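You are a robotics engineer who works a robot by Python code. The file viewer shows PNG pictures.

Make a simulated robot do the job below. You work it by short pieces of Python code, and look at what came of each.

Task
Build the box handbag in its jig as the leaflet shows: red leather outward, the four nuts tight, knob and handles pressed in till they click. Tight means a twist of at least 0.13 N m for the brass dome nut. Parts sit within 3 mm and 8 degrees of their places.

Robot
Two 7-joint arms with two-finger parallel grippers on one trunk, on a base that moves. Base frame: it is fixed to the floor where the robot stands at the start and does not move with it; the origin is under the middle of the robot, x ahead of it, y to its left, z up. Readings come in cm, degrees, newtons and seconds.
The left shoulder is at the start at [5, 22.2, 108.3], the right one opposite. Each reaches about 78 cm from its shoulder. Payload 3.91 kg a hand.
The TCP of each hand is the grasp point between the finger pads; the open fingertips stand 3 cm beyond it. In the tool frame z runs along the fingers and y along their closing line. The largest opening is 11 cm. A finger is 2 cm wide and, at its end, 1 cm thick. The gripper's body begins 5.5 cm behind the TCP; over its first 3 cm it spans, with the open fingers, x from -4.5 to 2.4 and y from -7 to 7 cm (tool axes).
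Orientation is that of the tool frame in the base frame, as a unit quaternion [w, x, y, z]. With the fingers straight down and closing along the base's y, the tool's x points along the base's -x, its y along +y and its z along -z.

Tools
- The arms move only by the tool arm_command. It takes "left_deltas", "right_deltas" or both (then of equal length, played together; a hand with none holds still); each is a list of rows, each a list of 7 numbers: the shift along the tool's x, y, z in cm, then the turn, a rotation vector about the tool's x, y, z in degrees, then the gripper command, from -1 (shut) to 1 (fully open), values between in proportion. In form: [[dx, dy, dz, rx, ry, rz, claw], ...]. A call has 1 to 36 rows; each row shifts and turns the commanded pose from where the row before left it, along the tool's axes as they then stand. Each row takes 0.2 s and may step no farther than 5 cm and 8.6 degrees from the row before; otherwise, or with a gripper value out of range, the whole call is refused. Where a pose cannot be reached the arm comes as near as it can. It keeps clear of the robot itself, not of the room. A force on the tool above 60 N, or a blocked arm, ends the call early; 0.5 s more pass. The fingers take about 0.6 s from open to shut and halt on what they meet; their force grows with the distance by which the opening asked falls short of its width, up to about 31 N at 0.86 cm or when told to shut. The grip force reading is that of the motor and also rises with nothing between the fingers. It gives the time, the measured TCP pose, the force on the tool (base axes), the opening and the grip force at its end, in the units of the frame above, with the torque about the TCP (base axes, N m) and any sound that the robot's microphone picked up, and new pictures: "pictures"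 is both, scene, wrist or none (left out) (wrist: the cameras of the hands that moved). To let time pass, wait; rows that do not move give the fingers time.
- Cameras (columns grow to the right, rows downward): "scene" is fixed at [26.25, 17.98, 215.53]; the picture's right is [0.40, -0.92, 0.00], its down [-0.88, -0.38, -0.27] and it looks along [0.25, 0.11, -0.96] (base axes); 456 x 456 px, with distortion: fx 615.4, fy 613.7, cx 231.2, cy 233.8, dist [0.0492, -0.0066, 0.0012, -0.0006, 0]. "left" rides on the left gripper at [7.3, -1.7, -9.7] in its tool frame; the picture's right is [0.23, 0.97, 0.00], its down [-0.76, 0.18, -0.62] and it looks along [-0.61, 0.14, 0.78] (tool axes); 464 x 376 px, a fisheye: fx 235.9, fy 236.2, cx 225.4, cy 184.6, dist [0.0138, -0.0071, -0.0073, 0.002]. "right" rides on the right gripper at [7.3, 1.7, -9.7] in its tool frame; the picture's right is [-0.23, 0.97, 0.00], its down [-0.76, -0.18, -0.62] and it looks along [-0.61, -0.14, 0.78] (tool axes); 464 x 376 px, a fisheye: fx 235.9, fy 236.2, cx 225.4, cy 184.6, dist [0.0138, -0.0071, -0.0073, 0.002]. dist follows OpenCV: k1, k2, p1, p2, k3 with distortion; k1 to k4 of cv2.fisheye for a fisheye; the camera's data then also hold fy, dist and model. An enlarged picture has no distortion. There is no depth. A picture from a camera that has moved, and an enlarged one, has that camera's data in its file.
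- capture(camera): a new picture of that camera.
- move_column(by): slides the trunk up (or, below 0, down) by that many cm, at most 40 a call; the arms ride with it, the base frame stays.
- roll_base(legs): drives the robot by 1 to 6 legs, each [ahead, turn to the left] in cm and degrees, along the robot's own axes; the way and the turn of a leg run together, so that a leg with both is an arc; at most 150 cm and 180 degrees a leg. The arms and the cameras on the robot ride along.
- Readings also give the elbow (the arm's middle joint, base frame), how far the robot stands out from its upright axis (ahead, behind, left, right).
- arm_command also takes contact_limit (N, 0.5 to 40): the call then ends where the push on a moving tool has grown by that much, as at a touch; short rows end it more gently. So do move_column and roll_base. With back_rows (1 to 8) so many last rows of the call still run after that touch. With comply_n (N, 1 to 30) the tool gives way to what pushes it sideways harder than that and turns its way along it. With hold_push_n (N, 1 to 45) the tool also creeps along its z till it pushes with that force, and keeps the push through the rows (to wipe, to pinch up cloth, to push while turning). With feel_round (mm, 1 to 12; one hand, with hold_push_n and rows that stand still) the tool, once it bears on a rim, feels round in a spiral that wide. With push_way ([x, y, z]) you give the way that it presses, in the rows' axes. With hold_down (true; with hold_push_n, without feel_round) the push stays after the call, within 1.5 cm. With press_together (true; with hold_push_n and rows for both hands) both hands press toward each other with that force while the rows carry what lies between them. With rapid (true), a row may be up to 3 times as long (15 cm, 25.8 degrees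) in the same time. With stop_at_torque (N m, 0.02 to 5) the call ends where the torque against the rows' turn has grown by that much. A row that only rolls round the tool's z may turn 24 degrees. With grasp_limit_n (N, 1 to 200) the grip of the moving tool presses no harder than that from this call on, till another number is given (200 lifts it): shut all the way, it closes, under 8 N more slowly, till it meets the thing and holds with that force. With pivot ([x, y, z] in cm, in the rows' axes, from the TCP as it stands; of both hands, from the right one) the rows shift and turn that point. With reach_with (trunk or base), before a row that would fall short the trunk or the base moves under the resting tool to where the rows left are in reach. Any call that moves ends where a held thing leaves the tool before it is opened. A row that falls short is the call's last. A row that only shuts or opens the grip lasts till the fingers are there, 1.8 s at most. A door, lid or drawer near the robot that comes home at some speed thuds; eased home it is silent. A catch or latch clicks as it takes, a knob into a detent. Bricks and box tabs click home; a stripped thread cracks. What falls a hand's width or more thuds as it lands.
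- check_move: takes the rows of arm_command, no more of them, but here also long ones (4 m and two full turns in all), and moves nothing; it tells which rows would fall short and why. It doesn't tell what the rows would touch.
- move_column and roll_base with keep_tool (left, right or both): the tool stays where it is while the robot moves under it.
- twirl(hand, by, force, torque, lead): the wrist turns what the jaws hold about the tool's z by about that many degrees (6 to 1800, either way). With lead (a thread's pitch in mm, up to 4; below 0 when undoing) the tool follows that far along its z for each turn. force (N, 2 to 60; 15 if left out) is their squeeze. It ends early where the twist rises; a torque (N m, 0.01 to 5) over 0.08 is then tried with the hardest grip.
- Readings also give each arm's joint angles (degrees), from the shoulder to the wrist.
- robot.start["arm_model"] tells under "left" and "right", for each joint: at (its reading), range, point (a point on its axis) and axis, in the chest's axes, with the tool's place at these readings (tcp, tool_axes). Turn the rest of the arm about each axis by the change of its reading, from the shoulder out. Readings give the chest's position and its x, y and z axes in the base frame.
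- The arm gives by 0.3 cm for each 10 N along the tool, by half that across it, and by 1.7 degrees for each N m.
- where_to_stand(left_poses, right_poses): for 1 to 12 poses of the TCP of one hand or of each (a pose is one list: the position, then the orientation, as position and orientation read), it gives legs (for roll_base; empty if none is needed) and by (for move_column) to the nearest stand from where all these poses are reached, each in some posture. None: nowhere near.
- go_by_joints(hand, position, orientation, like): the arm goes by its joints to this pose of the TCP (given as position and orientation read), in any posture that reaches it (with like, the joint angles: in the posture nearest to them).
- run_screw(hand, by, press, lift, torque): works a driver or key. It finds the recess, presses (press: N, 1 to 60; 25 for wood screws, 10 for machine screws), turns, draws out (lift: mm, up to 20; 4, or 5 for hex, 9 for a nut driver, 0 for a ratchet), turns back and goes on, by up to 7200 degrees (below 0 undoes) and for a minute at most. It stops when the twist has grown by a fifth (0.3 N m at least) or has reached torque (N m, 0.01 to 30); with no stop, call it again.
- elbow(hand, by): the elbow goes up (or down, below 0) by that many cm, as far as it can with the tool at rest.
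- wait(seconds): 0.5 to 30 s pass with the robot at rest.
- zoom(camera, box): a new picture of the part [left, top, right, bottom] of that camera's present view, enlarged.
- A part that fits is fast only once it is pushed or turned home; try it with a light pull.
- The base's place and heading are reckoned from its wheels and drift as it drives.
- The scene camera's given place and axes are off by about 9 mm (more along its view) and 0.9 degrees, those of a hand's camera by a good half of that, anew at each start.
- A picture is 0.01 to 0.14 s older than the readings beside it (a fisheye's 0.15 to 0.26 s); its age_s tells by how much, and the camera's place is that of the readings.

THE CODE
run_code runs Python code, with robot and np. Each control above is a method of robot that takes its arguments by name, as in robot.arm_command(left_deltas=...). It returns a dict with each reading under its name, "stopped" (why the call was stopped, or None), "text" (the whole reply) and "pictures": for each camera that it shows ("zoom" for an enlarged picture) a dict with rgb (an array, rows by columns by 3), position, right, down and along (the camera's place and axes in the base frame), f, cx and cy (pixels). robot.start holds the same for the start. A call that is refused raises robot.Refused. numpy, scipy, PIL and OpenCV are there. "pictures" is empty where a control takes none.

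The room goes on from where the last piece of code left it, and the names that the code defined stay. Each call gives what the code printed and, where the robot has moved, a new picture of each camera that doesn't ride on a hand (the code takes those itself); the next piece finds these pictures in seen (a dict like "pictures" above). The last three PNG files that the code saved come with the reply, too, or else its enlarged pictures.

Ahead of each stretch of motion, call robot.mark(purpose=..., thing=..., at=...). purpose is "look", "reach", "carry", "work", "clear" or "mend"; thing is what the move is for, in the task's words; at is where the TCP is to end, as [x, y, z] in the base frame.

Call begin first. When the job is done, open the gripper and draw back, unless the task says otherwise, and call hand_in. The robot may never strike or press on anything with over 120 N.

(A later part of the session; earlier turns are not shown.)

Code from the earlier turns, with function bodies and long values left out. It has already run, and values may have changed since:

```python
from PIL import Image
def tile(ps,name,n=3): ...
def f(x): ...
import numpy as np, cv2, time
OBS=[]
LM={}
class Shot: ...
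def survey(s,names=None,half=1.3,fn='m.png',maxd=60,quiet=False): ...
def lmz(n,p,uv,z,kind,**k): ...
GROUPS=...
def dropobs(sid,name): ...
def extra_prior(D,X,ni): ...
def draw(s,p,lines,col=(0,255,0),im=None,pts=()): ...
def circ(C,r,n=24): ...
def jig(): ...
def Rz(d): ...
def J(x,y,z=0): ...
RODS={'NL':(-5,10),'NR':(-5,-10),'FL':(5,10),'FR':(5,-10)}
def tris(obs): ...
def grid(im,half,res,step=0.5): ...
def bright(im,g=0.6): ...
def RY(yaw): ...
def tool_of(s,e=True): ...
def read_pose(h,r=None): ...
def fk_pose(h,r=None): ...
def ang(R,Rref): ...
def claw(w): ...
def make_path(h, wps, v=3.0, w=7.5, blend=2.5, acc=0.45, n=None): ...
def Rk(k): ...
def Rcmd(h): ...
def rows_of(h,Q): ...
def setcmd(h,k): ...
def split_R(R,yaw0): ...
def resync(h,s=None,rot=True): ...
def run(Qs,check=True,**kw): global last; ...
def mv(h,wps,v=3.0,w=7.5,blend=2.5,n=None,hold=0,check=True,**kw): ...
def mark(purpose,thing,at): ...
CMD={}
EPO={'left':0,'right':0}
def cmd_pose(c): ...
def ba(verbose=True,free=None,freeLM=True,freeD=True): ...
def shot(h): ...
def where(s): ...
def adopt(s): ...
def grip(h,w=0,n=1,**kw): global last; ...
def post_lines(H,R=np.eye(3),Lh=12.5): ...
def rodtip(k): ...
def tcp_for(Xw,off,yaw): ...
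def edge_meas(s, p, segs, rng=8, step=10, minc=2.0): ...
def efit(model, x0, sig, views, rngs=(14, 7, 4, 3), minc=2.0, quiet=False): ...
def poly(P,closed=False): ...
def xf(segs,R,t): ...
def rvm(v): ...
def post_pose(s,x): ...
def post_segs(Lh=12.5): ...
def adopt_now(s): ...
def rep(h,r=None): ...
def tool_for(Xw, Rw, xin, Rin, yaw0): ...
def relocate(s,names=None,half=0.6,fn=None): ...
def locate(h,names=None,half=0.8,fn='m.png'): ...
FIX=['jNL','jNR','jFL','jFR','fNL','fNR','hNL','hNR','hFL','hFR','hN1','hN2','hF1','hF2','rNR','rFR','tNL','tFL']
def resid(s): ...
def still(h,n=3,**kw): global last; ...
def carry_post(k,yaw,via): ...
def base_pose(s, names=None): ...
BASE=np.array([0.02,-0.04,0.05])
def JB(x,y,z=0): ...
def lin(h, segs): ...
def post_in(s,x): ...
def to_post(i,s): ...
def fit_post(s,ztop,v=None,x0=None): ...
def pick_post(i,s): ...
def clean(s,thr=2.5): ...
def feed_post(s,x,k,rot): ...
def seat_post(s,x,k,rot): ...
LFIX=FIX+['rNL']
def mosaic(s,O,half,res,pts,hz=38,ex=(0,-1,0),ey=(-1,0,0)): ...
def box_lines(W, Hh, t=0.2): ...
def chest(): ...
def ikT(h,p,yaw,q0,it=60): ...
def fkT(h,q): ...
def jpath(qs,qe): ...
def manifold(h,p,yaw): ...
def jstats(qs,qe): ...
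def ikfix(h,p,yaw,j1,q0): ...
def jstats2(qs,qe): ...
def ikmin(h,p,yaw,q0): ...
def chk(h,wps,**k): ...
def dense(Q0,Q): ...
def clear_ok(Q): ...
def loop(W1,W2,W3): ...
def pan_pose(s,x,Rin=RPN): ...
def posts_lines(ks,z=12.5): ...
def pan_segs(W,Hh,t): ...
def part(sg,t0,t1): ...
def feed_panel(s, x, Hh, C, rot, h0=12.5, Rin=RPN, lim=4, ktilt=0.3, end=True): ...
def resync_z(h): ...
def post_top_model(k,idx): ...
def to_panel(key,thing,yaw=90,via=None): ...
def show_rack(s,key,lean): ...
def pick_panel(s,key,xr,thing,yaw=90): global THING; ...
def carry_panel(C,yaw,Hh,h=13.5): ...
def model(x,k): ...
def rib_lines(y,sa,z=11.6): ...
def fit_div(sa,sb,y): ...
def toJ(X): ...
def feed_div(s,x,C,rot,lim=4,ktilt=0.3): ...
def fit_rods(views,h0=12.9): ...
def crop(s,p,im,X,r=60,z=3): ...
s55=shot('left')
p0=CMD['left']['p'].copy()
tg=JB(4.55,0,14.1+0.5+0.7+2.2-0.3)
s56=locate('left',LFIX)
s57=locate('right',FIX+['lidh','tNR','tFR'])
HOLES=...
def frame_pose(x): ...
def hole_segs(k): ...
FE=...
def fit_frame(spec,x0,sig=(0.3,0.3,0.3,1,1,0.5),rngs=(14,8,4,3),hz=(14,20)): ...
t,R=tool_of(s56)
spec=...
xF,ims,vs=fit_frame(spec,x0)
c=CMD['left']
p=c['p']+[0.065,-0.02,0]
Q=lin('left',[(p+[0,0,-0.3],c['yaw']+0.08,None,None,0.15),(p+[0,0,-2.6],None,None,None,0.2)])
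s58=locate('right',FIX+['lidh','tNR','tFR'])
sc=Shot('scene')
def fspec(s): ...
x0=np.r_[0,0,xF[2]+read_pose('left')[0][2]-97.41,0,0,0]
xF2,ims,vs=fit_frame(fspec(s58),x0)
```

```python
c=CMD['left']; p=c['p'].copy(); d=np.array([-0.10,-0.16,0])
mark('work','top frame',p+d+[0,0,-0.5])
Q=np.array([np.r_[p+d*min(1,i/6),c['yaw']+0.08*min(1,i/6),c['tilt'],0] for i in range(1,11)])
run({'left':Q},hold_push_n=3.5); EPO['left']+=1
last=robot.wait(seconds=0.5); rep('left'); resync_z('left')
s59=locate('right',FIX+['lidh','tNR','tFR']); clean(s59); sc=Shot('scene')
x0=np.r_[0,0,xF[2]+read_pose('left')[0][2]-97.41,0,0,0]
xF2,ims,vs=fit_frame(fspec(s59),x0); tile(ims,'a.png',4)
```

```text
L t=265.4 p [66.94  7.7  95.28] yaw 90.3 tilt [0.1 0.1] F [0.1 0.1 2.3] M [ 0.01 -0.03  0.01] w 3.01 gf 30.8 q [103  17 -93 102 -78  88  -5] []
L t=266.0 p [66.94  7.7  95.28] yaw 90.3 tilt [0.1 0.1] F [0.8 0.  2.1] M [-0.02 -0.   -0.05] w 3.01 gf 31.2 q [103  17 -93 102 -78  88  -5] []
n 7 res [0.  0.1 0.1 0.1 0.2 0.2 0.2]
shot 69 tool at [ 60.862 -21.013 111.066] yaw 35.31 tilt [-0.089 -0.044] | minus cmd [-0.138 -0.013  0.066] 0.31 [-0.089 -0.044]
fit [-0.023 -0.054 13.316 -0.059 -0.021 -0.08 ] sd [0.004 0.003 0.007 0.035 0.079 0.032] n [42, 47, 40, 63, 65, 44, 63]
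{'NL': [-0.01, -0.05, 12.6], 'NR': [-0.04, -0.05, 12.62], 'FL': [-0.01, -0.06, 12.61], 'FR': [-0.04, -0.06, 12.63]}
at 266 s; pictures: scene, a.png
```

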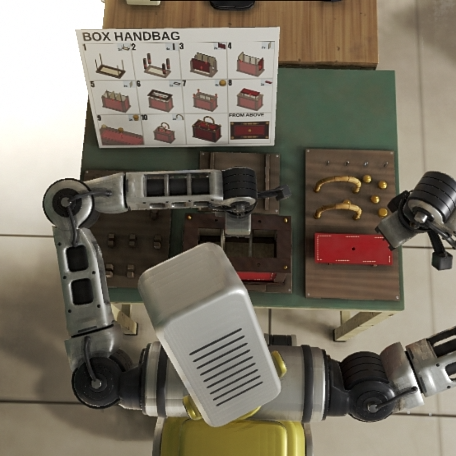

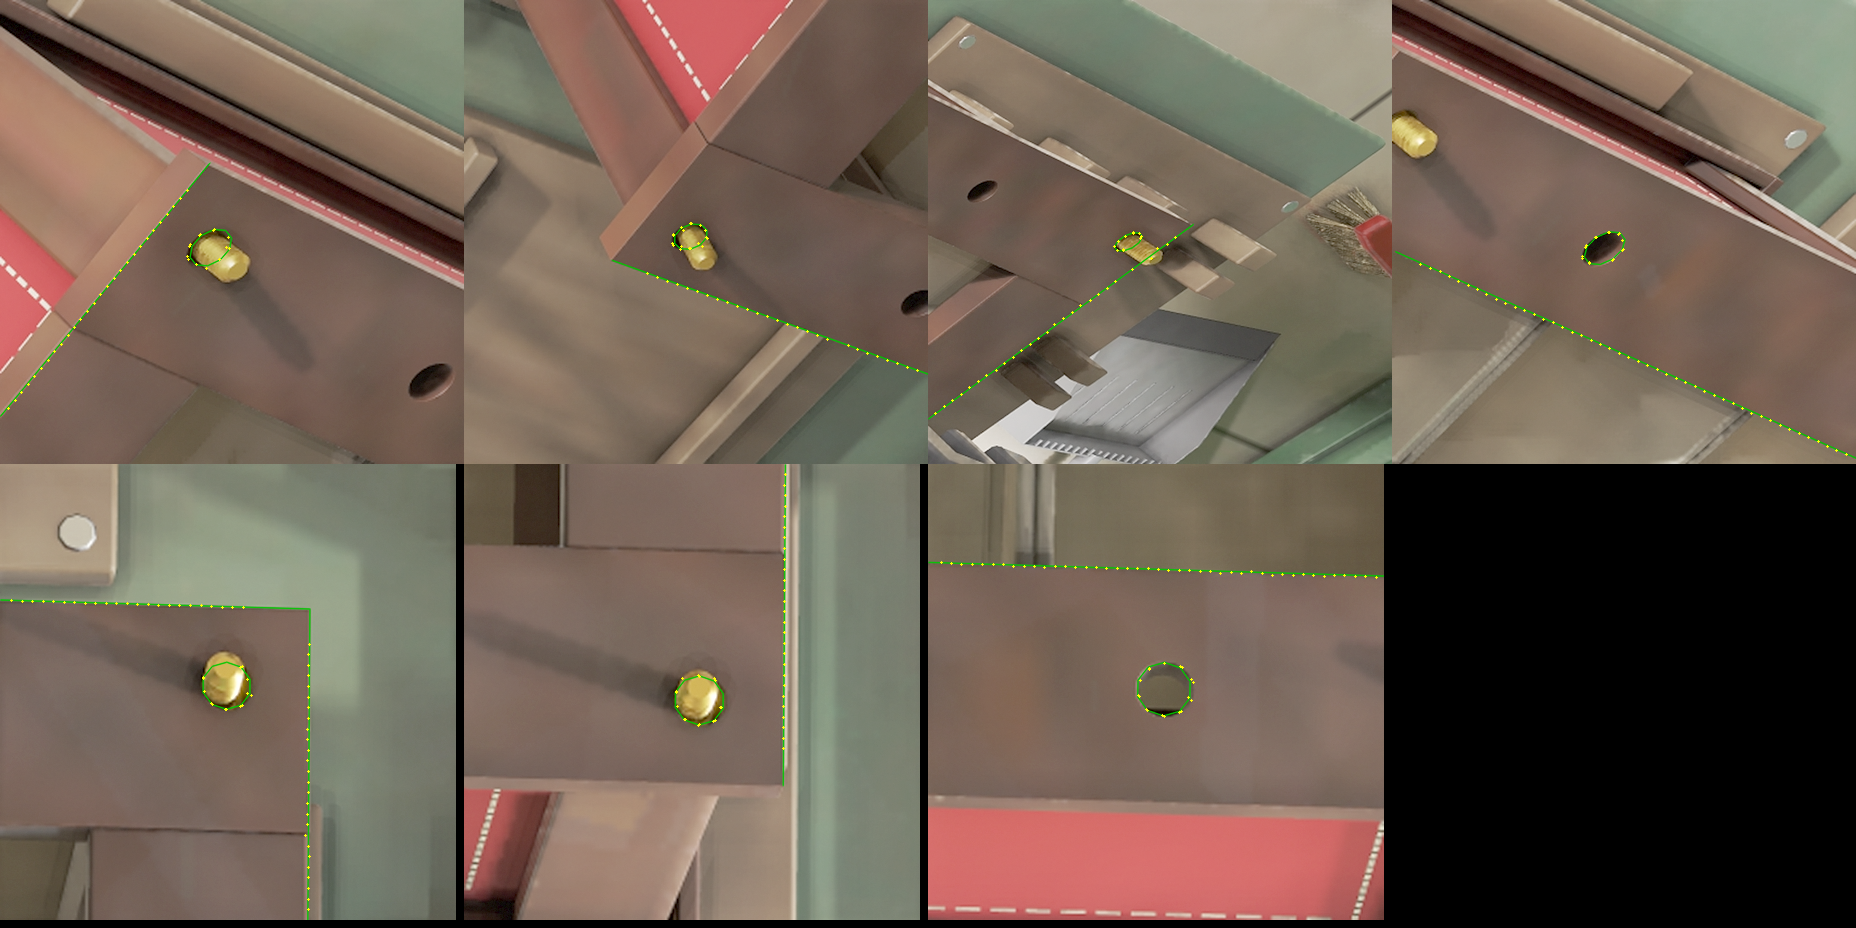

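```python
print('frame side',toJ(s59.onplane(vs[0][1],[(208,163),(188,148)],JB(0,-11.15,0),Rz(jig()[1])@[0,1,0])))
zT=LM['tNL']['X'][2]; print(zT,LM['lidh']['X'])
O=np.array([77,-19,zT+0.7])
a=mosaic(sc,O,(11,8),0.02,[O+[x_,y_,0] for x_ in (-4,4) for y_ in (-7,0,7)],hz=25)
Image.fromarray(grid(bright(a,0.8),(11,8),0.02,1)).save('a.png')
b=mosaic(s59,O,(11,8),0.02,[O+[x_,y_,0] for x_ in (-4,4) for y_ in (-7,0,7)],hz=25)
Image.fromarray(grid(bright(b,0.8),(11,8),0.02,1)).save('b.png')
```

```text
frame side [[ -6.123 -11.141  13.298]
 [ -6.129 -11.141  12.638]]
79.01654272852323 [ 65.03  -18.426  81.136]
at 266 s; pictures: a.png, b.png
```

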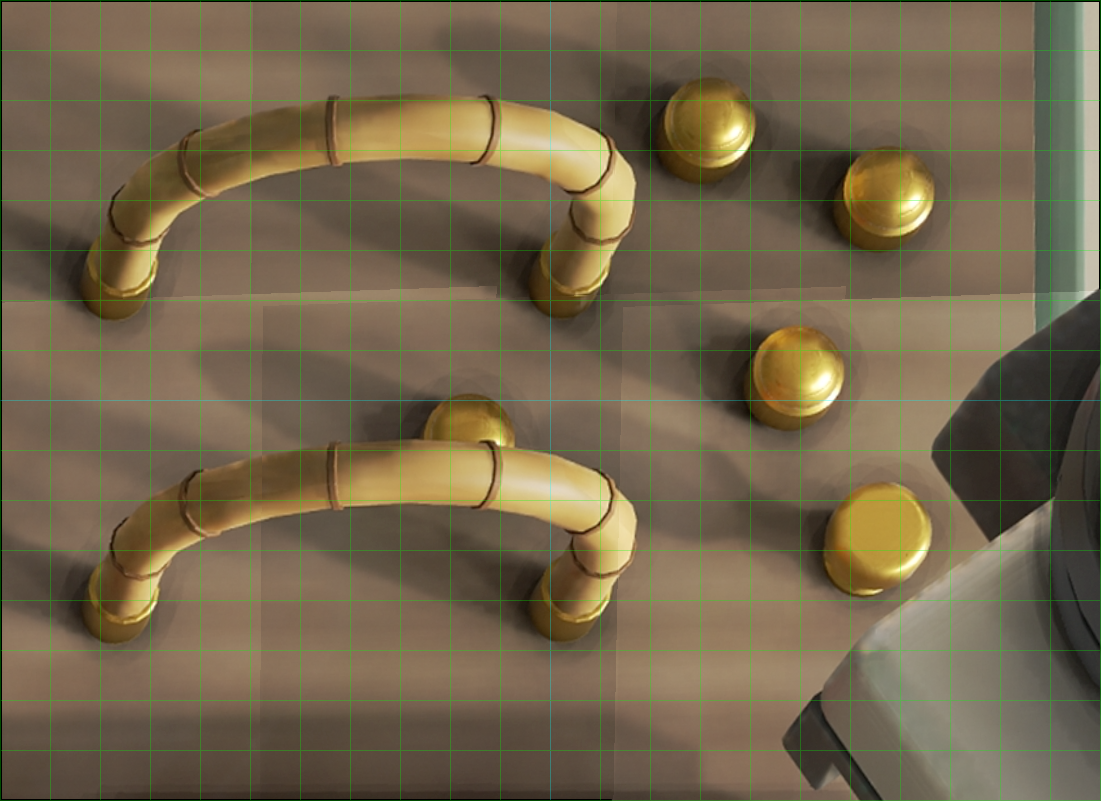

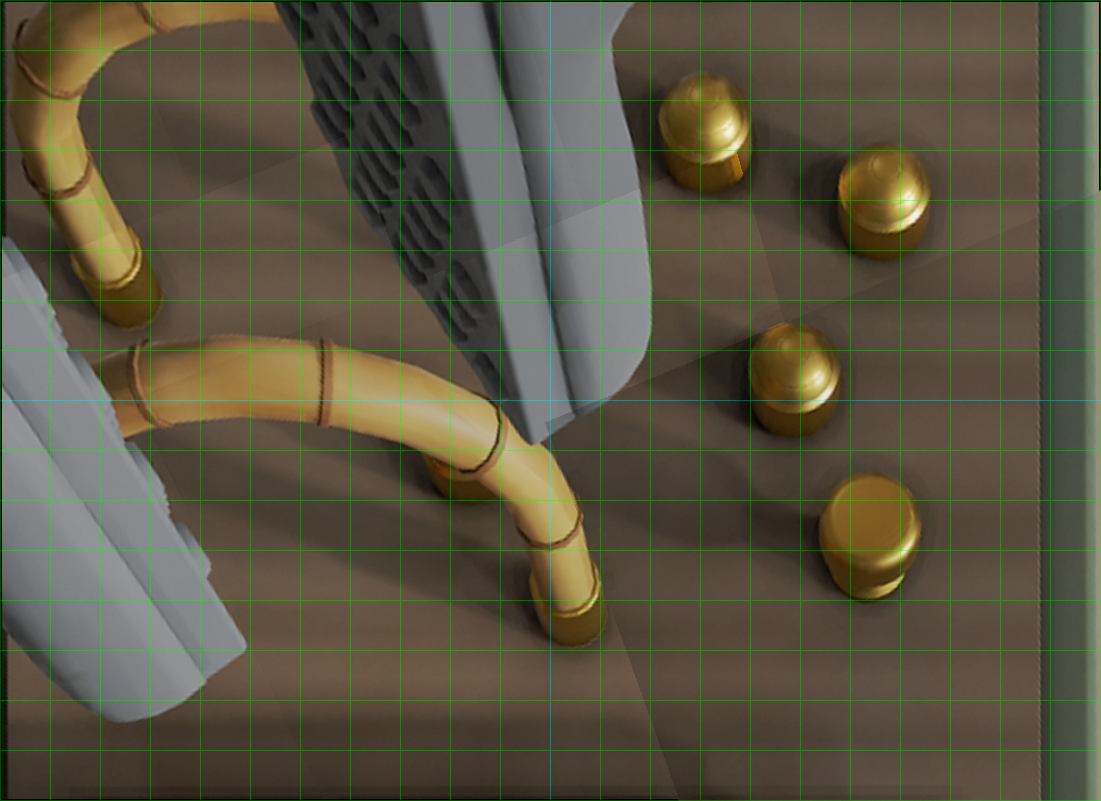

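```python
NUTS={'n1':(82.46,-22.15),'n2':(81.15,-25.74),'n3':(77.55,-23.93),'n4':(76.2,-17.35)}
adopt_now(s59); p0=CMD['left']['p'].copy()
mark('clear','top frame',(61,37,110)); grip('left',4.4)
QL=make_path('left',[(p0+[0,0,6],None,None,(0,0,0)),((61,37,109),-30,1.5)],v=3.0,blend=4)
G=np.r_[NUTS['n2'],87.0]
QR=make_path('right',[(G+[-1,0,6],-75,3.0,(0,0,0)),(G,)],v=3.0,blend=4,n=len(QL))
QR=np.r_[QR,QR[-1:],QR[-1:]]
mark('reach','brass dome nut',G)
run({'left':QL,'right':QR})
TRAY=['jNR','jFR','tNL','tNR','tFL','tFR','lidh','fNR']
s60=locate('right',TRAY); clean(s60); s61=locate('left',LFIX); clean(s61)
tile([cv2.resize(bright(s60.p['rgb'],0.8),None,fx=1.5,fy=1.5),cv2.resize(s61.p['rgb'],None,fx=1.5,fy=1.5)],'a.png',2)
```

```text
L t=266.5 p [66.97  7.68 95.17] yaw 90.3 tilt [0.1 0.1] F [ 0.5 -0.1  0.2] M [ 0.02 -0.02  0.  ] w 4.4 gf 0.1 q [103  17 -93 103 -78  88  -4] []
L t=271.1 p [ 60.77  37.11 108.77] yaw -29.7 tilt [-0.3 -0.3] F [0.6 0.3 0.1] M [ 0.    0.03 -0.03] w 1.47 gf 0.0 q [ 120   71  -82  118  -63  115 -156] []
R t=271.1 p [ 81.12 -25.68  87.01] yaw -75.2 tilt [0.  0.2] F [ 0.2  0.6 -1.2] M [0.   0.03 0.01] w 2.9 gf 0.2 q [  98   50 -108   77  -82   80  -79] []
n 3 res [0.  0.1 0.2]
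shot 71 tool at [ 81.135 -25.833  87.085] yaw -75.17 tilt [-0.063  0.143] | minus cmd [-0.015 -0.093  0.085] -0.17 [-0.063  0.143]
n 7 res [0.1 0.1 0.2 0.3 0.3 0.3 3.1]
shot 72 tool at [ 60.738  37.093 108.865] yaw -29.87 tilt [-0.262 -0.318] | minus cmd [-0.262  0.093 -0.135] 0.13 [-0.262 -0.318]
at 271 s; pictures: scene, a.png
```

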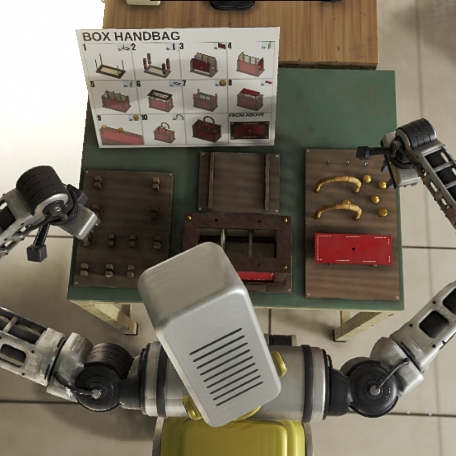

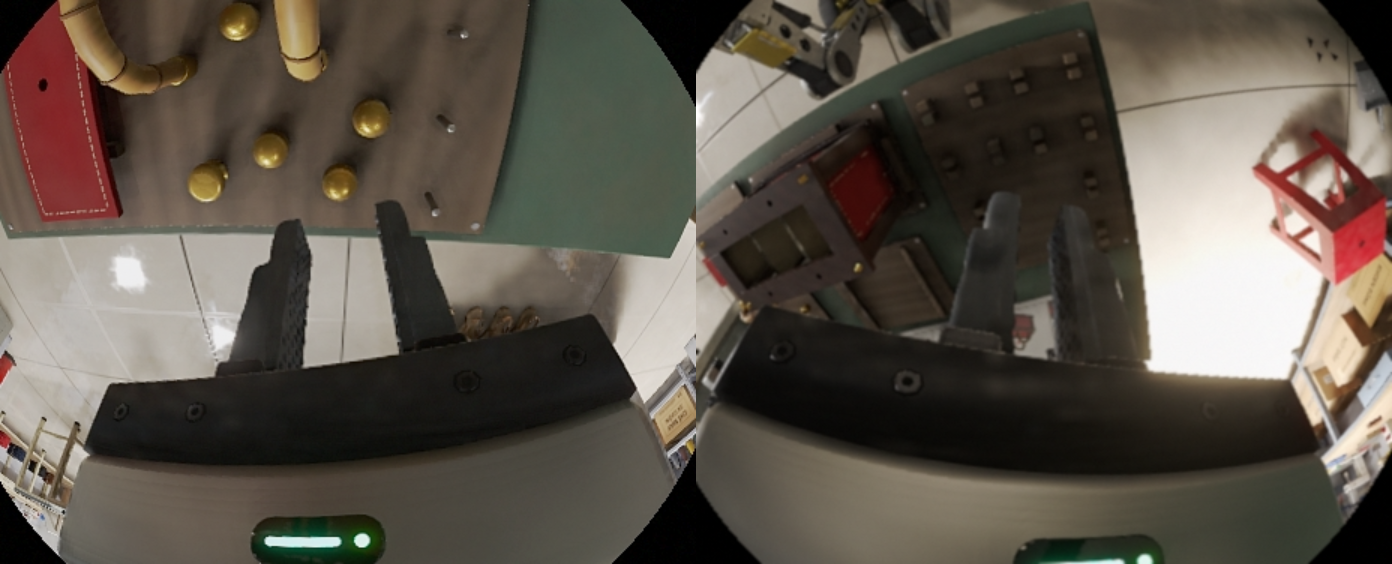

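```python
def arc(C,r,s,side,n=8,span=75,ax=np.array([0,0,1.])):
    # arc of a level circle that faces the camera (side=1) or lies away from it (side=-1)
    d=s.pose()[1]-np.array(C); d=d-ax*(d@ax); d/=np.linalg.norm(d); e=np.cross(ax,d)
    t=np.radians(np.linspace(-span,span,n+1)); return poly(np.array(C)+r*(side*np.cos(t)[:,None]*d+np.sin(t)[:,None]*e))
def sides(C,r,h0,h1,s,ax=np.array([0,0,1.])):
    d=s.pose()[1]-np.array(C); d=d-ax*(d@ax); d/=np.linalg.norm(d); e=np.cross(ax,d)
    return [(np.array(C)+sg*r*e+h0*ax,np.array(C)+sg*r*e+h1*ax) for sg in (-1,1)]
def sph(C,r,s,n=8,span=60,ax=np.array([0,0,1.])):
    d=s.pose()[1]-np.array(C); D=np.linalg.norm(d); d/=D; e=np.cross(ax,d); e/=np.linalg.norm(e); u=np.cross(d,e)
    t=np.radians(np.linspace(-span,span,n+1)); return poly(np.array(C)+d*r*r/D+r*np.sqrt(1-r*r/D/D)*(np.cos(t)[:,None]*u+np.sin(t)[:,None]*e))
z0=zT-0.03
vN=[(s60,s60.zoom(np.r_[NUTS[k],z0+0.7],half=24,reuse=False),k) for k in ('n2','n1','n3','n4')]
ims=[]
for s,p,k in vN:
    C=np.r_[NUTS[k],z0]; ims.append(draw(s,p,[circ(C,0.9),circ(C+[0,0,0.75],0.9),circ(C+[0,0,1.5],0.05)],im=bright(p['rgb'],0.7)))
tile(ims+[bright(p['rgb'],0.7) for s,p,k in vN],'a.png',4)
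```

```text
at 271 s; pictures: a.png
```

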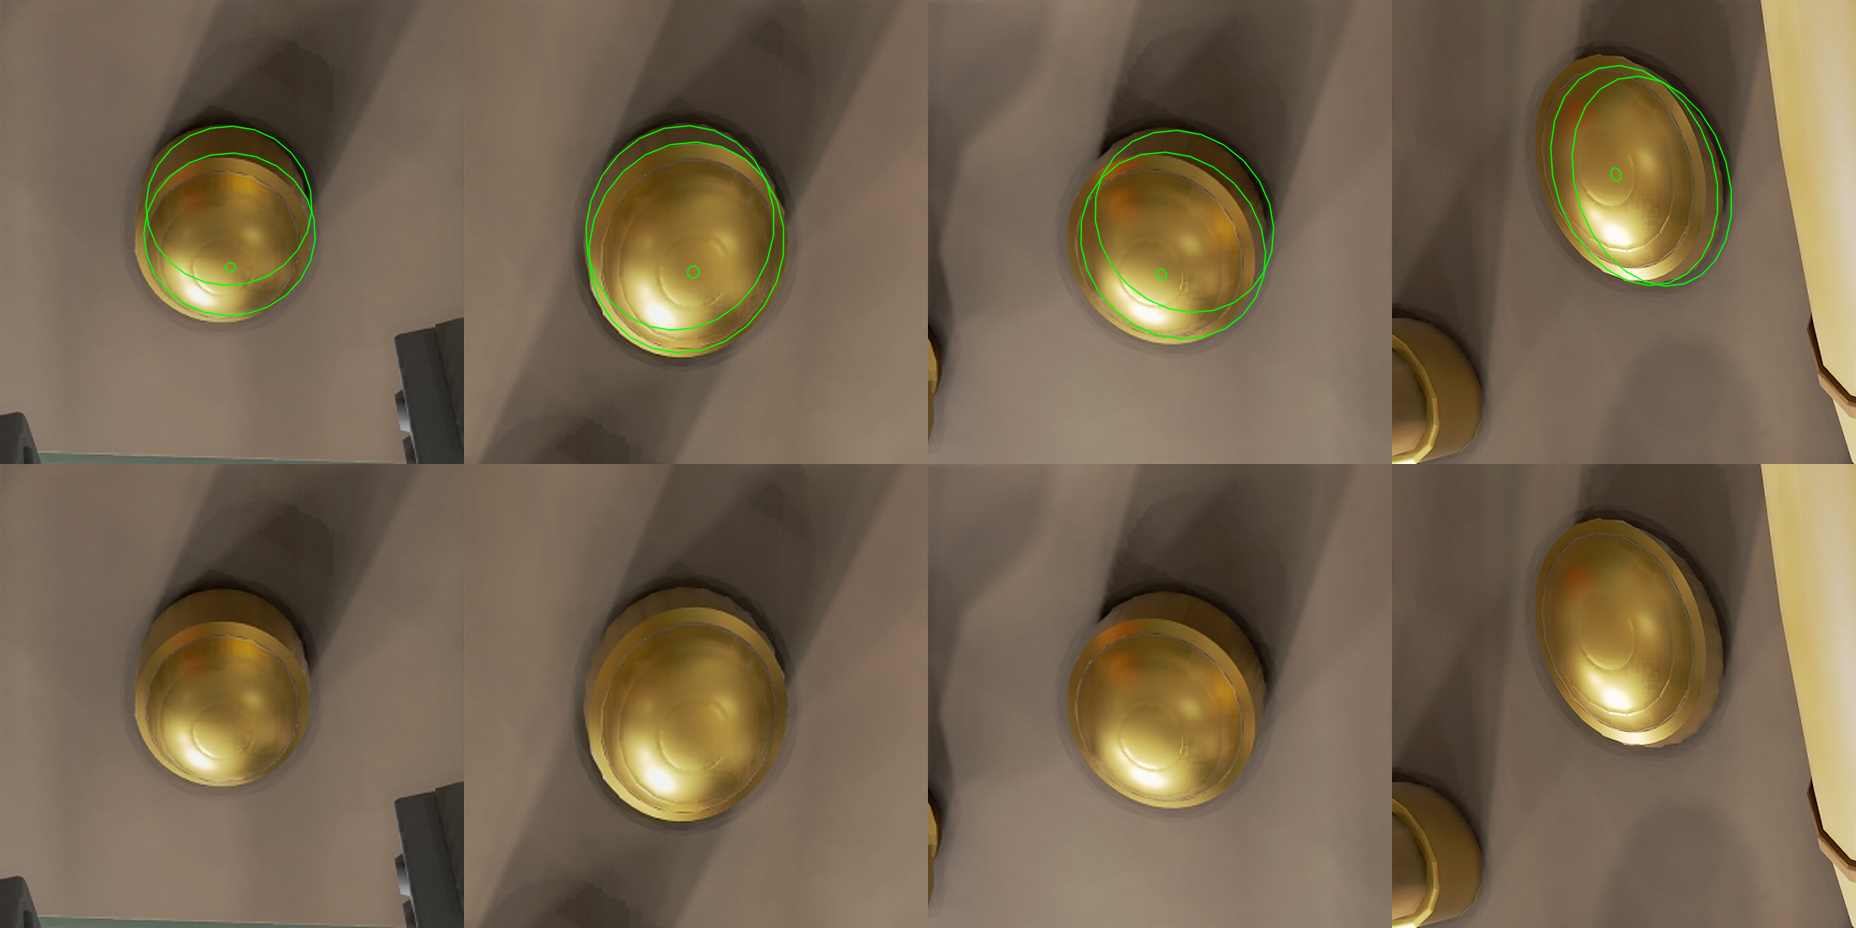

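```python
def fit_nut(s,p,C0,sig=(0.2,0.2,0.02,0.03,0.2),r=0.9,h=0.9,ax=np.array([0,0,1.]),span=175,foot=True):
    def model(x,k):
        C=x[:3]; return arc(C+ax*x[4],x[3],s,1,20,span,ax)+(arc(C,x[3],s,1,8,min(60,span),ax) if foot else [])
    return efit(model,np.r_[C0,r,h],sig,[(s,p)],rngs=(14,8,4,3))
ims=[]
for s,p,k in vN:
    x,im=fit_nut(s,p,np.r_[np.array(NUTS[k])+[-0.08,0],z0]); ims+=im
    if k=='n2': xn=x
tile(ims,'a.png',4)
```

```text
fit [ 81.07  -25.739  78.987   0.909   0.901] sd [0.004 0.011 0.02  0.004 0.02 ] n [56]
fit [ 82.459 -22.144  78.987   0.912   0.883] sd [0.005 0.008 0.02  0.004 0.031] n [62]
fit [ 77.46  -23.919  78.987   0.907   0.905] sd [0.006 0.009 0.02  0.003 0.021] n [56]
fit [ 76.1   -17.302  78.987   0.909   0.899] sd [0.009 0.004 0.02  0.004 0.034] n [63]
at 271 s; pictures: a.png
```

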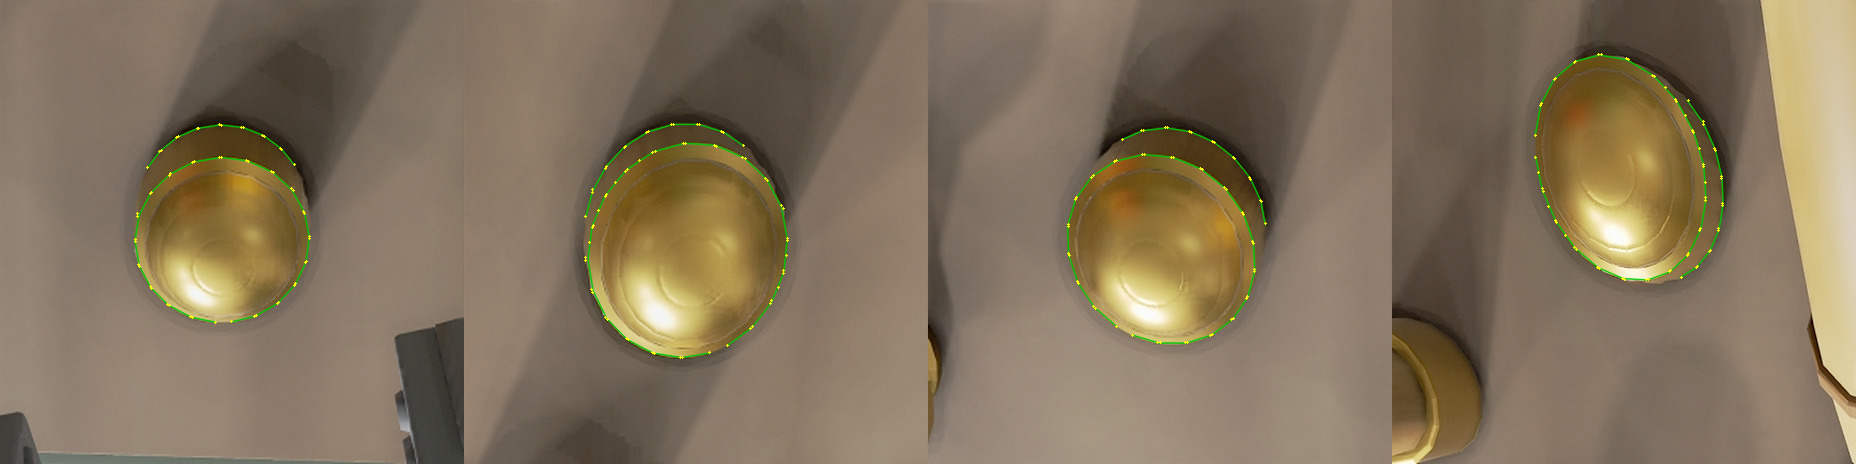

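```python
NUTS={'n2':(81.07,-25.74),'n1':(82.46,-22.144),'n3':(77.46,-23.92),'n4':(76.1,-17.3)}
def down_nut(s,C,yaw):
    adopt_now(s); G=np.r_[C[:2],z0+3.18]
    mark('reach','brass dome nut',G)
    tl=0.3*CMD['right']['tilt']
    Q=lin('right',[(G+[0,0,2.2],yaw,2.9,tl,0.9),(G+[0,0,0.6],None,2.8,None,0.6),(G,None,None,None,0.3)])
    run({'right':np.r_[Q,Q[-1:],Q[-1:]]},contact_limit=5)
    s2=shot('right'); p=s2.zoom(np.r_[C[:2],z0+0.6],half=28,reuse=False)
    x,im=fit_nut(s2,p,np.r_[C[:2],z0],sig=(0.3,0.3,0.3,0.005,0.01),span=175)
    t,R=tool_of(s2); xi=R.T@(x[:3]-t); print('nut foot in tool frame',xi)
    Image.fromarray(im[0]).save('a.png'); return s2,xi
s62,xi=down_nut(s60,xn,-75)
```

```text
R t=273.5 p [ 81.01 -25.53  83.42] yaw -74.9 tilt [-0.  -0.3] F [0.4 0.1 0.7] M [ 0.01 -0.02 -0.03] w 2.9 gf 0.3 q [  94   49 -108   77  -84   76  -79] ["stopped in row 8 (right hand): the force on the tool changed by as much as was asked; the commanded pose now lies on the row's line, as far along as t"]
fit [ 81.07  -25.739  78.987   0.9     0.9  ] sd [0.3   0.3   0.3   0.005 0.01 ] n [0]
nut foot in tool frame [-0.036 -0.183  4.321]
at 273 s; pictures: scene, a.png
```

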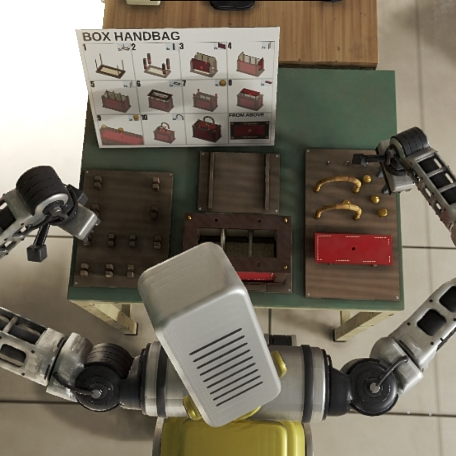

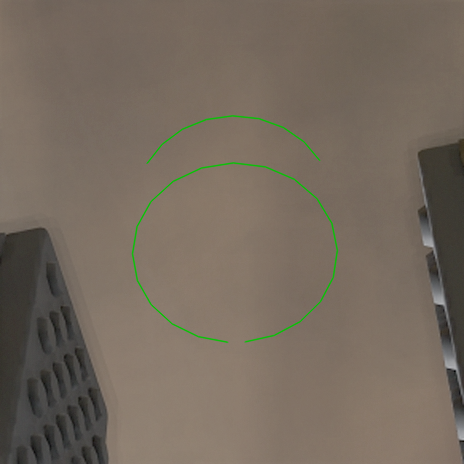

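```python
print(last['text'])
a=cv2.resize(bright(s62.p['rgb'],0.8),None,fx=2,fy=2)
sc=Shot('scene'); p=sc.zoom([79,-23,80],half=35,reuse=False)
Image.fromarray(a).save('a.png'); Image.fromarray(cv2.resize(p['rgb'],None,fx=2,fy=2)).save('b.png')
```

```text
time: 273.5
left_position: [42.83, 56.87, 108.76]
left_orientation: [0.003, 0.07, 0.998, -0.001]
left_ft_force: [0.0, 0.3, 0.2]
left_moment: [0.0, 0.03, -0.01]
left_grip_width: 1.47
left_grip_force: 0.1
left_joint angles: [119.5, 70.7, -82.5, 118.0, -62.8, 115.1, -155.5]
left_elbow: [19.99, 69.07, 114.69]
right_position: [84.72, 6.08, 83.42]
right_orientation: [0.002, 0.449, 0.894, 0.002]
right_ft_force: [0.3, 0.2, 0.7]
right_moment: [0.02, -0.01, -0.03]
right_grip_width: 2.9
right_grip_force: 0.3
right_joint angles: [93.6, 49.2, -108.0, 76.7, -84.1, 75.6, -78.7]
right_elbow: [64.69, -13.37, 109.34]
right joints allow a turn about the tool's z of: [250.0, -90.0]
trunk travel left (down, up): [-32.8, 15.5]
robot x, y, heading: [24.53, 17.65, 21.7]
stands out: [57.9, 29.3, 56.1, 50.1]
chest position: [24.46, 17.47, 108.61]
chest axes: [[0.9296, 0.3686, 0.0001], [-0.3686, 0.9296, 0.0], [-0.0001, 0.0, 1.0]]
stopped in row 8 (right hand): the force on the tool changed by as much as was asked; the commanded pose now lies on the row's line, as far along as the tool got
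at 273 s; pictures: a.png, b.png
```

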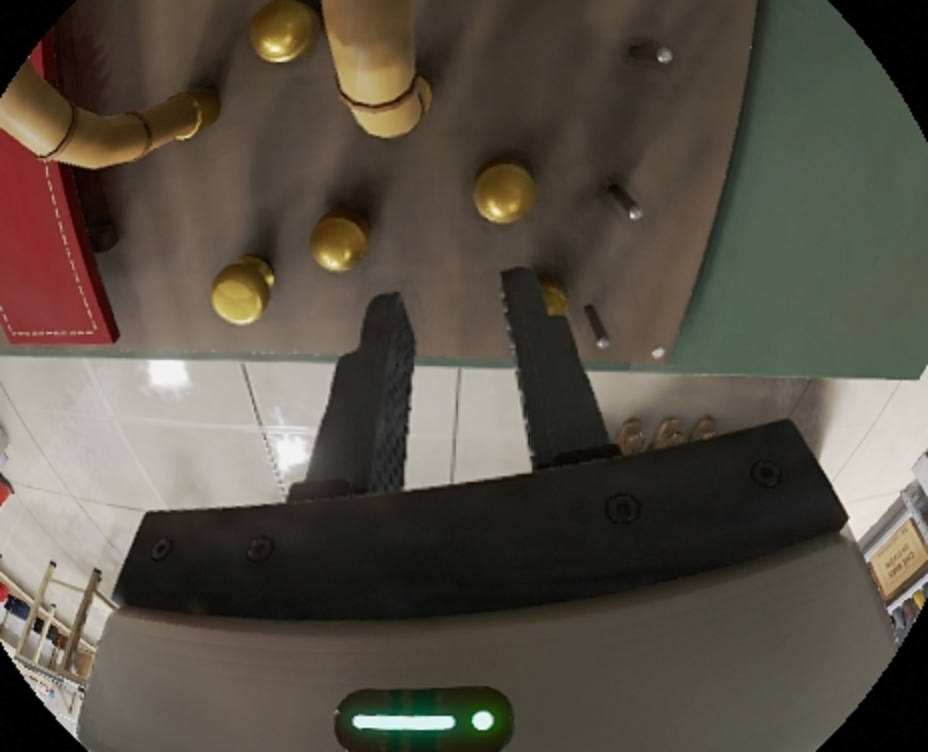

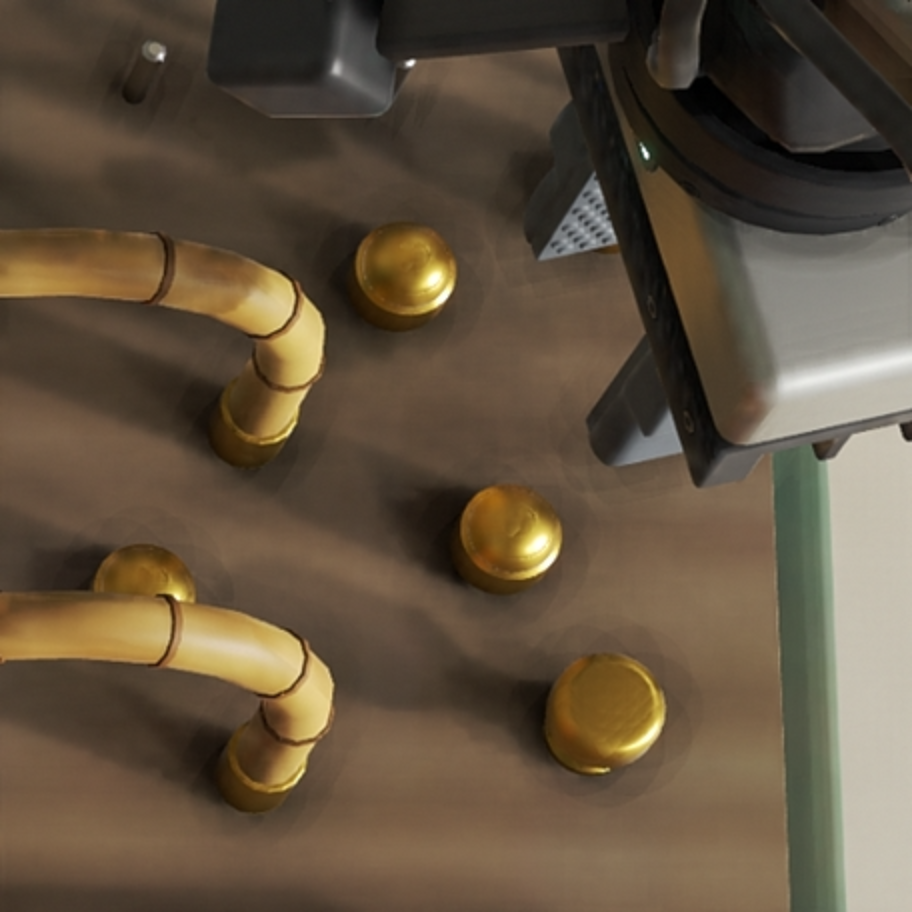

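```python
EPO['right']+=1
survey(s62,TRAY,half=0.8,fn=None,quiet=True); s62.epo=-7; ba(False,free=[s62.id],freeLM=False,freeD=False); where(s62)
print(s62.onz(s62.p,[(566/2,297/2),(550/2,278/2)],z0+0.9))
adopt_now(s62); p0=CMD['right']['p'].copy(); G=np.array([83.2,-25.6,86.0])
mark('mend','brass dome nut',G)
mv('right',[(p0+[0,0,1.5],),(G,-55)],v=1.5,blend=1,hold=2)
s63=locate('right',TRAY); clean(s63)
p=s63.zoom([83.2,-25.6,79.7],half=38,reuse=False)
tile([cv2.resize(bright(s63.p['rgb'],0.8),None,fx=1.5,fy=1.5),grid(bright(s63.top(p,[83,-25.5,z0+0.9],2.8,0.01)),2.8,0.01,0.5)],'a.png',2)
```

```text
shot 73 tool at [ 81.152 -25.619  83.404] yaw -74.90 tilt [-0.047 -0.262] | minus cmd [0.081 0.12  1.238] 0.10 [-0.028 -0.305]
[[ 84.837 -25.494  79.887]
 [ 84.178 -24.822  79.887]]
R t=274.9 p [ 83.26 -25.46  86.02] yaw -54.8 tilt [ 0.  -0.2] F [ 0.   0.6 -0.6] M [-0.05  0.01  0.01] w 2.9 gf 0.2 q [  95   46 -105   70  -83   80 -102] []
n 0 res []
shot 75 tool at [ 83.244 -25.593  86.008] yaw -54.79 tilt [ 0.015 -0.182] | minus cmd [0.044 0.007 0.008] 0.21 [0.061 0.08 ]
at 275 s; pictures: scene, a.png
```

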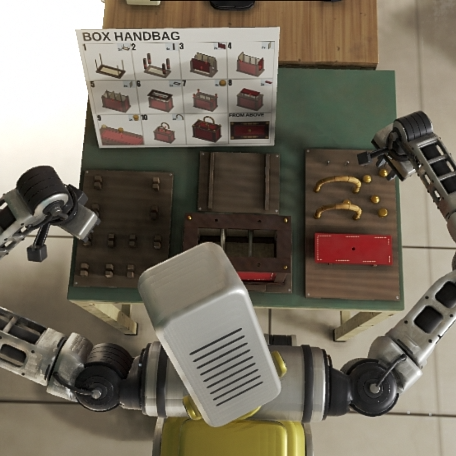

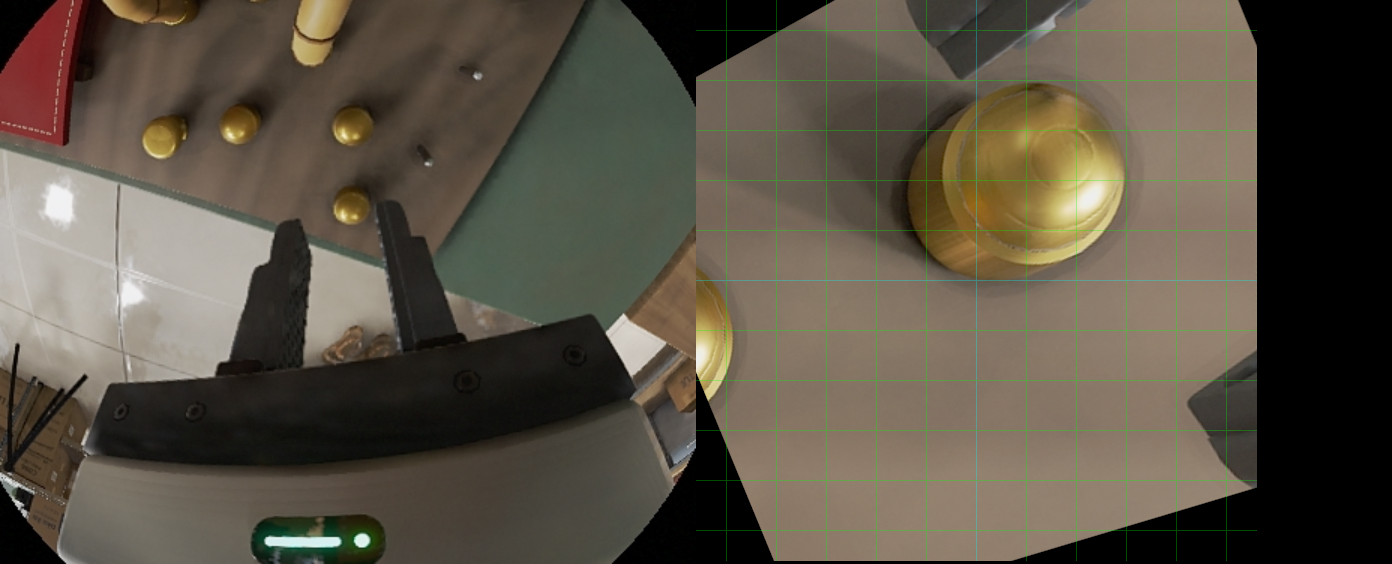

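```python
p=s63.zoom([84.07,-26.08,79.7],half=26,reuse=False)
xn,im=fit_nut(s63,p,np.r_[84.07,-26.08,z0],sig=(0.2,0.2,0.02,0.005,0.01))
def down_nut(s,C,yaw):
    adopt_now(s); G=np.r_[C[:2],z0+3.18]
    mark('reach','brass dome nut',G)
    tl=0.3*CMD['right']['tilt']
    Q=make_path('right',[(G+[0,0,2.2],yaw,2.9,tl)],v=1.0); setk=dict(CMD['right']); setcmd('right',Q[-1])
    Q=np.r_[Q,lin('right',[(G+[0,0,0.6],None,2.8,None,0.55),(G,None,None,None,0.3)])]; CMD['right']=setk
    run({'right':np.r_[Q,Q[-1:],Q[-1:]]},contact_limit=4)
    s2=shot('right'); p=s2.zoom(np.r_[C[:2],z0+0.6],half=28,reuse=False)
    x,im=fit_nut(s2,p,np.r_[C[:2],z0],sig=(0.3,0.3,0.3,0.005,0.01),r=0.908,span=175)
    t,R=tool_of(s2); xi=R.T@(x[:3]-t); print('nut foot in tool frame',xi)
    Image.fromarray(im[0]).save('a.png'); return s2,xi
s64,xi=down_nut(s63,xn,-40)
```

```text
fit [ 84.07  -26.064  78.993   0.907   0.902] sd [0.006 0.01  0.02  0.003 0.008] n [56]
R t=277.4 p [ 84.05 -26.12  82.1 ] yaw -40.2 tilt [ 0.3 -0. ] F [0.5 0.2 0.6] M [ 0.01  0.02 -0.04] w 2.9 gf 0.1 q [  90   44 -105   65  -84   76 -119] []
fit [ 84.169 -26.13   78.978   0.907   0.902] sd [0.028 0.033 0.074 0.005 0.009] n [38]
nut foot in tool frame [0.146 0.163 3.103]
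at 277 s; pictures: scene, a.png
```

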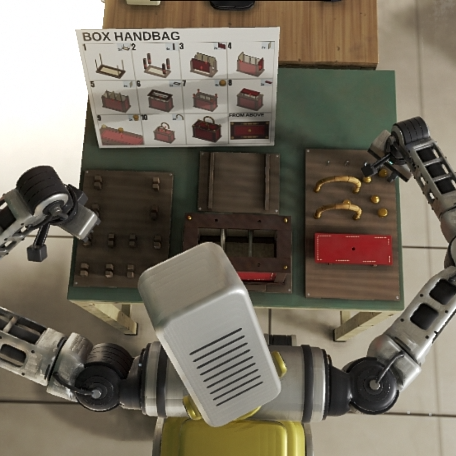

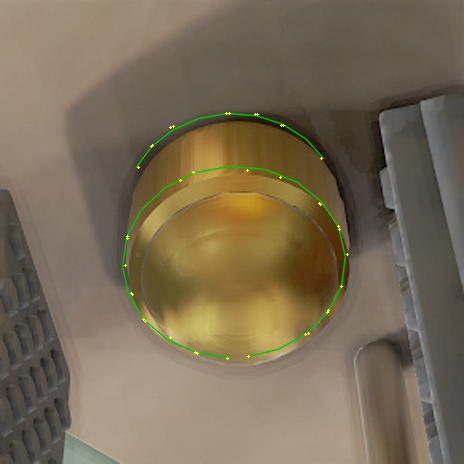

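```python
grip('right',0); assert 1.6<last['right_grip_width']<1.9
THING='brass dome nut'
def carry_nut(k,yaw,zf=3.15):
    p0=CMD['right']['p'].copy(); tg=JB(*RODS[k],14.1+0.9+zf)
    mark('carry',THING,tg); d=(tg-p0)[:2]; d/=np.linalg.norm(d)
    mv('right',[(p0+[0,0,8],),(np.r_[p0[:2]+7*d,100.5],),(np.r_[tg[:2],100.5],yaw),(tg,)],v=3.4,w=8.2,blend=4,hold=2)
carry_nut('NL',0)
s65=locate('right',FIX+['rNL','rFL','lidh','tNR']); clean(s65); s66=locate('left',LFIX); clean(s66); sc=Shot('scene')
t,R=tool_of(s65); C=t+R@[0.05,0,3.15]
v=[(s65,s65.zoom(C+[0,0,0.6],half=28,reuse=False)),(s66,s66.zoom(C,half=16,reuse=False))]
tile([draw(s,p,[circ(C,0.9),circ(C+[0,0,0.9],0.9),circ(JB(-5,10,14.1),0.17),circ(JB(-5,10,13.3),0.32)],im=bright(p['rgb'],0.7)) for s,p in v]+[bright(s65.p['rgb'],0.7)],'a.png',3)
```

```text
R t=278.0 p [ 84.05 -26.13  82.09] yaw -40.2 tilt [ 0.3 -0. ] F [0.  0.3 0. ] M [-0.02 -0.    0.03] w 1.64 gf 31.0 q [  90   44 -105   65  -84   76 -119] []
R t=282.7 p [57.29 17.73 98.28] yaw -0.3 tilt [-0.1  0.1] F [-0.1 -0.3  0.1] M [ 0.01 -0.   -0.04] w 1.64 gf 30.7 q [112  -4 -91  99 -68  84 -77] []
n 8 res [ 0.1  0.2  0.2  0.2  0.3  0.4  2.8 12.7]
shot 77 tool at [57.371 17.716 98.248] yaw -0.33 tilt [-0.047  0.068] | minus cmd [-0.074 -0.082  0.075] -0.33 [-0.052  0.123]
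n 7 res [0.1 0.1 0.2 0.2 0.3 0.4 3. ]
shot 78 tool at [ 60.749  37.077 108.821] yaw -29.83 tilt [-0.245 -0.318] | minus cmd [-0.251  0.077 -0.179] 0.17 [-0.245 -0.318]
at 283 s; pictures: scene, a.png
```

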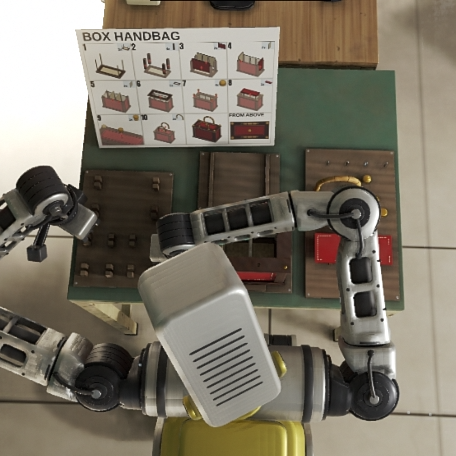

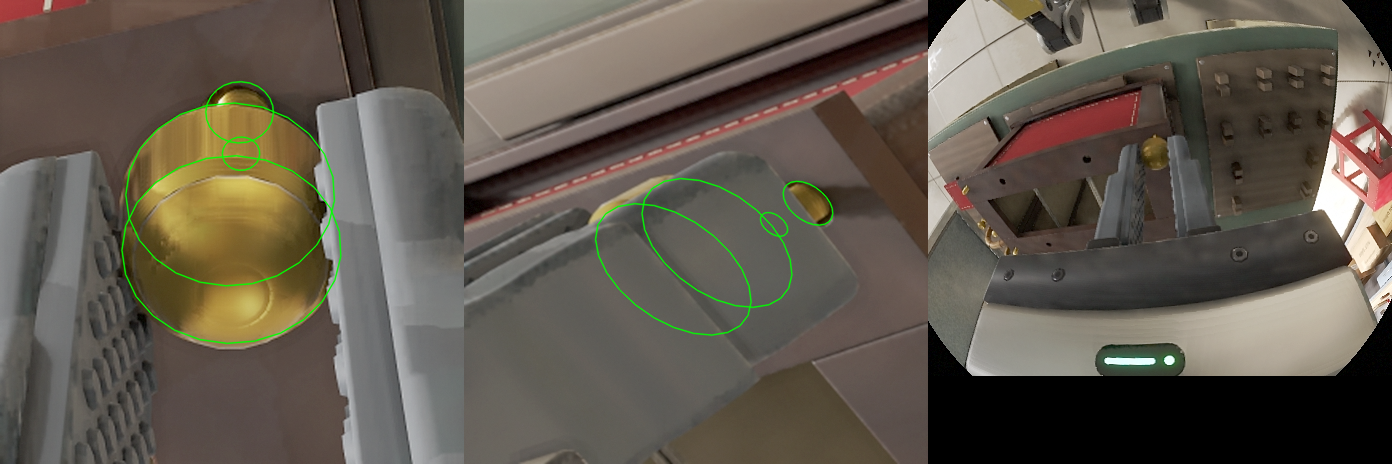

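```python
def fit_held_nut(s,x0=(0.03,-0.02,3.15)):
    t,R=tool_of(s); ax=-R[:,2]; p=s.zoom(t+R@np.array(x0)+[0,0,0.6],half=28,margin=190)
    def model(x,k):
        C=t+R@x[:3]; return arc(C+ax*0.9,0.905,s,1,8,55,ax)+arc(C+ax*0.9,0.905,s,-1,8,60,ax)+arc(C,0.905,s,1,8,55,ax)
    x,ims=efit(model,x0,[0.15,0.05,0.06],[(s,p)],rngs=(10,6,4,3)); return x,t+R@x,ims
xh,Cn,ims=fit_held_nut(s65)
def fit_rods(views):
    def model(x,k):
        s,p,key=views[k]; C,yaw=jig(); X=C+np.r_[x[:2],0]+Rz(yaw+x[2])@np.r_[RODS[key],0]
        return sides(X,0.25,13.45,14.0,s)+arc(X+[0,0,14.0],0.25,s,-1,3,70)
    x,ims=efit(model,BASE.copy(),[0.05,0.05,0.25],[(s,p) for s,p,k in views],rngs=(6,4,3))
    return x,[crop(s,p,im,JB(*RODS[k],13.8),58,4) for (s,p,k),im in zip(views,ims)]
vr=[(sc,sc.zoom(JB(*RODS[k],13.7),half=12,reuse=False),k) for k in ('NR',)]+[(s66,s66.zoom(JB(*RODS[k],13.7),half=12,reuse=False),k) for k in ('FL',)]+[(s65,s65.zoom(JB(*RODS[k],13.7),half=14,reuse=False),k) for k in ('NR','FR') if s65.sees(JB(*RODS[k],13.7))]
xb,ims2=fit_rods(vr); print(BASE); tile(ims+ims2,'a.png',3)
print('need',JB(-5,10,14.1)-Cn)
```

```text
fit [ 0.052 -0.016  3.107] sd [0.017 0.006 0.03 ] n [48]
fit [0.046 0.044 0.118] sd [0.008 0.01  0.043] n [8, 10, 12, 11]
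[0.042 0.038 0.088]
need [ 0.13   0.1   -1.018]
at 283 s; pictures: a.png
```

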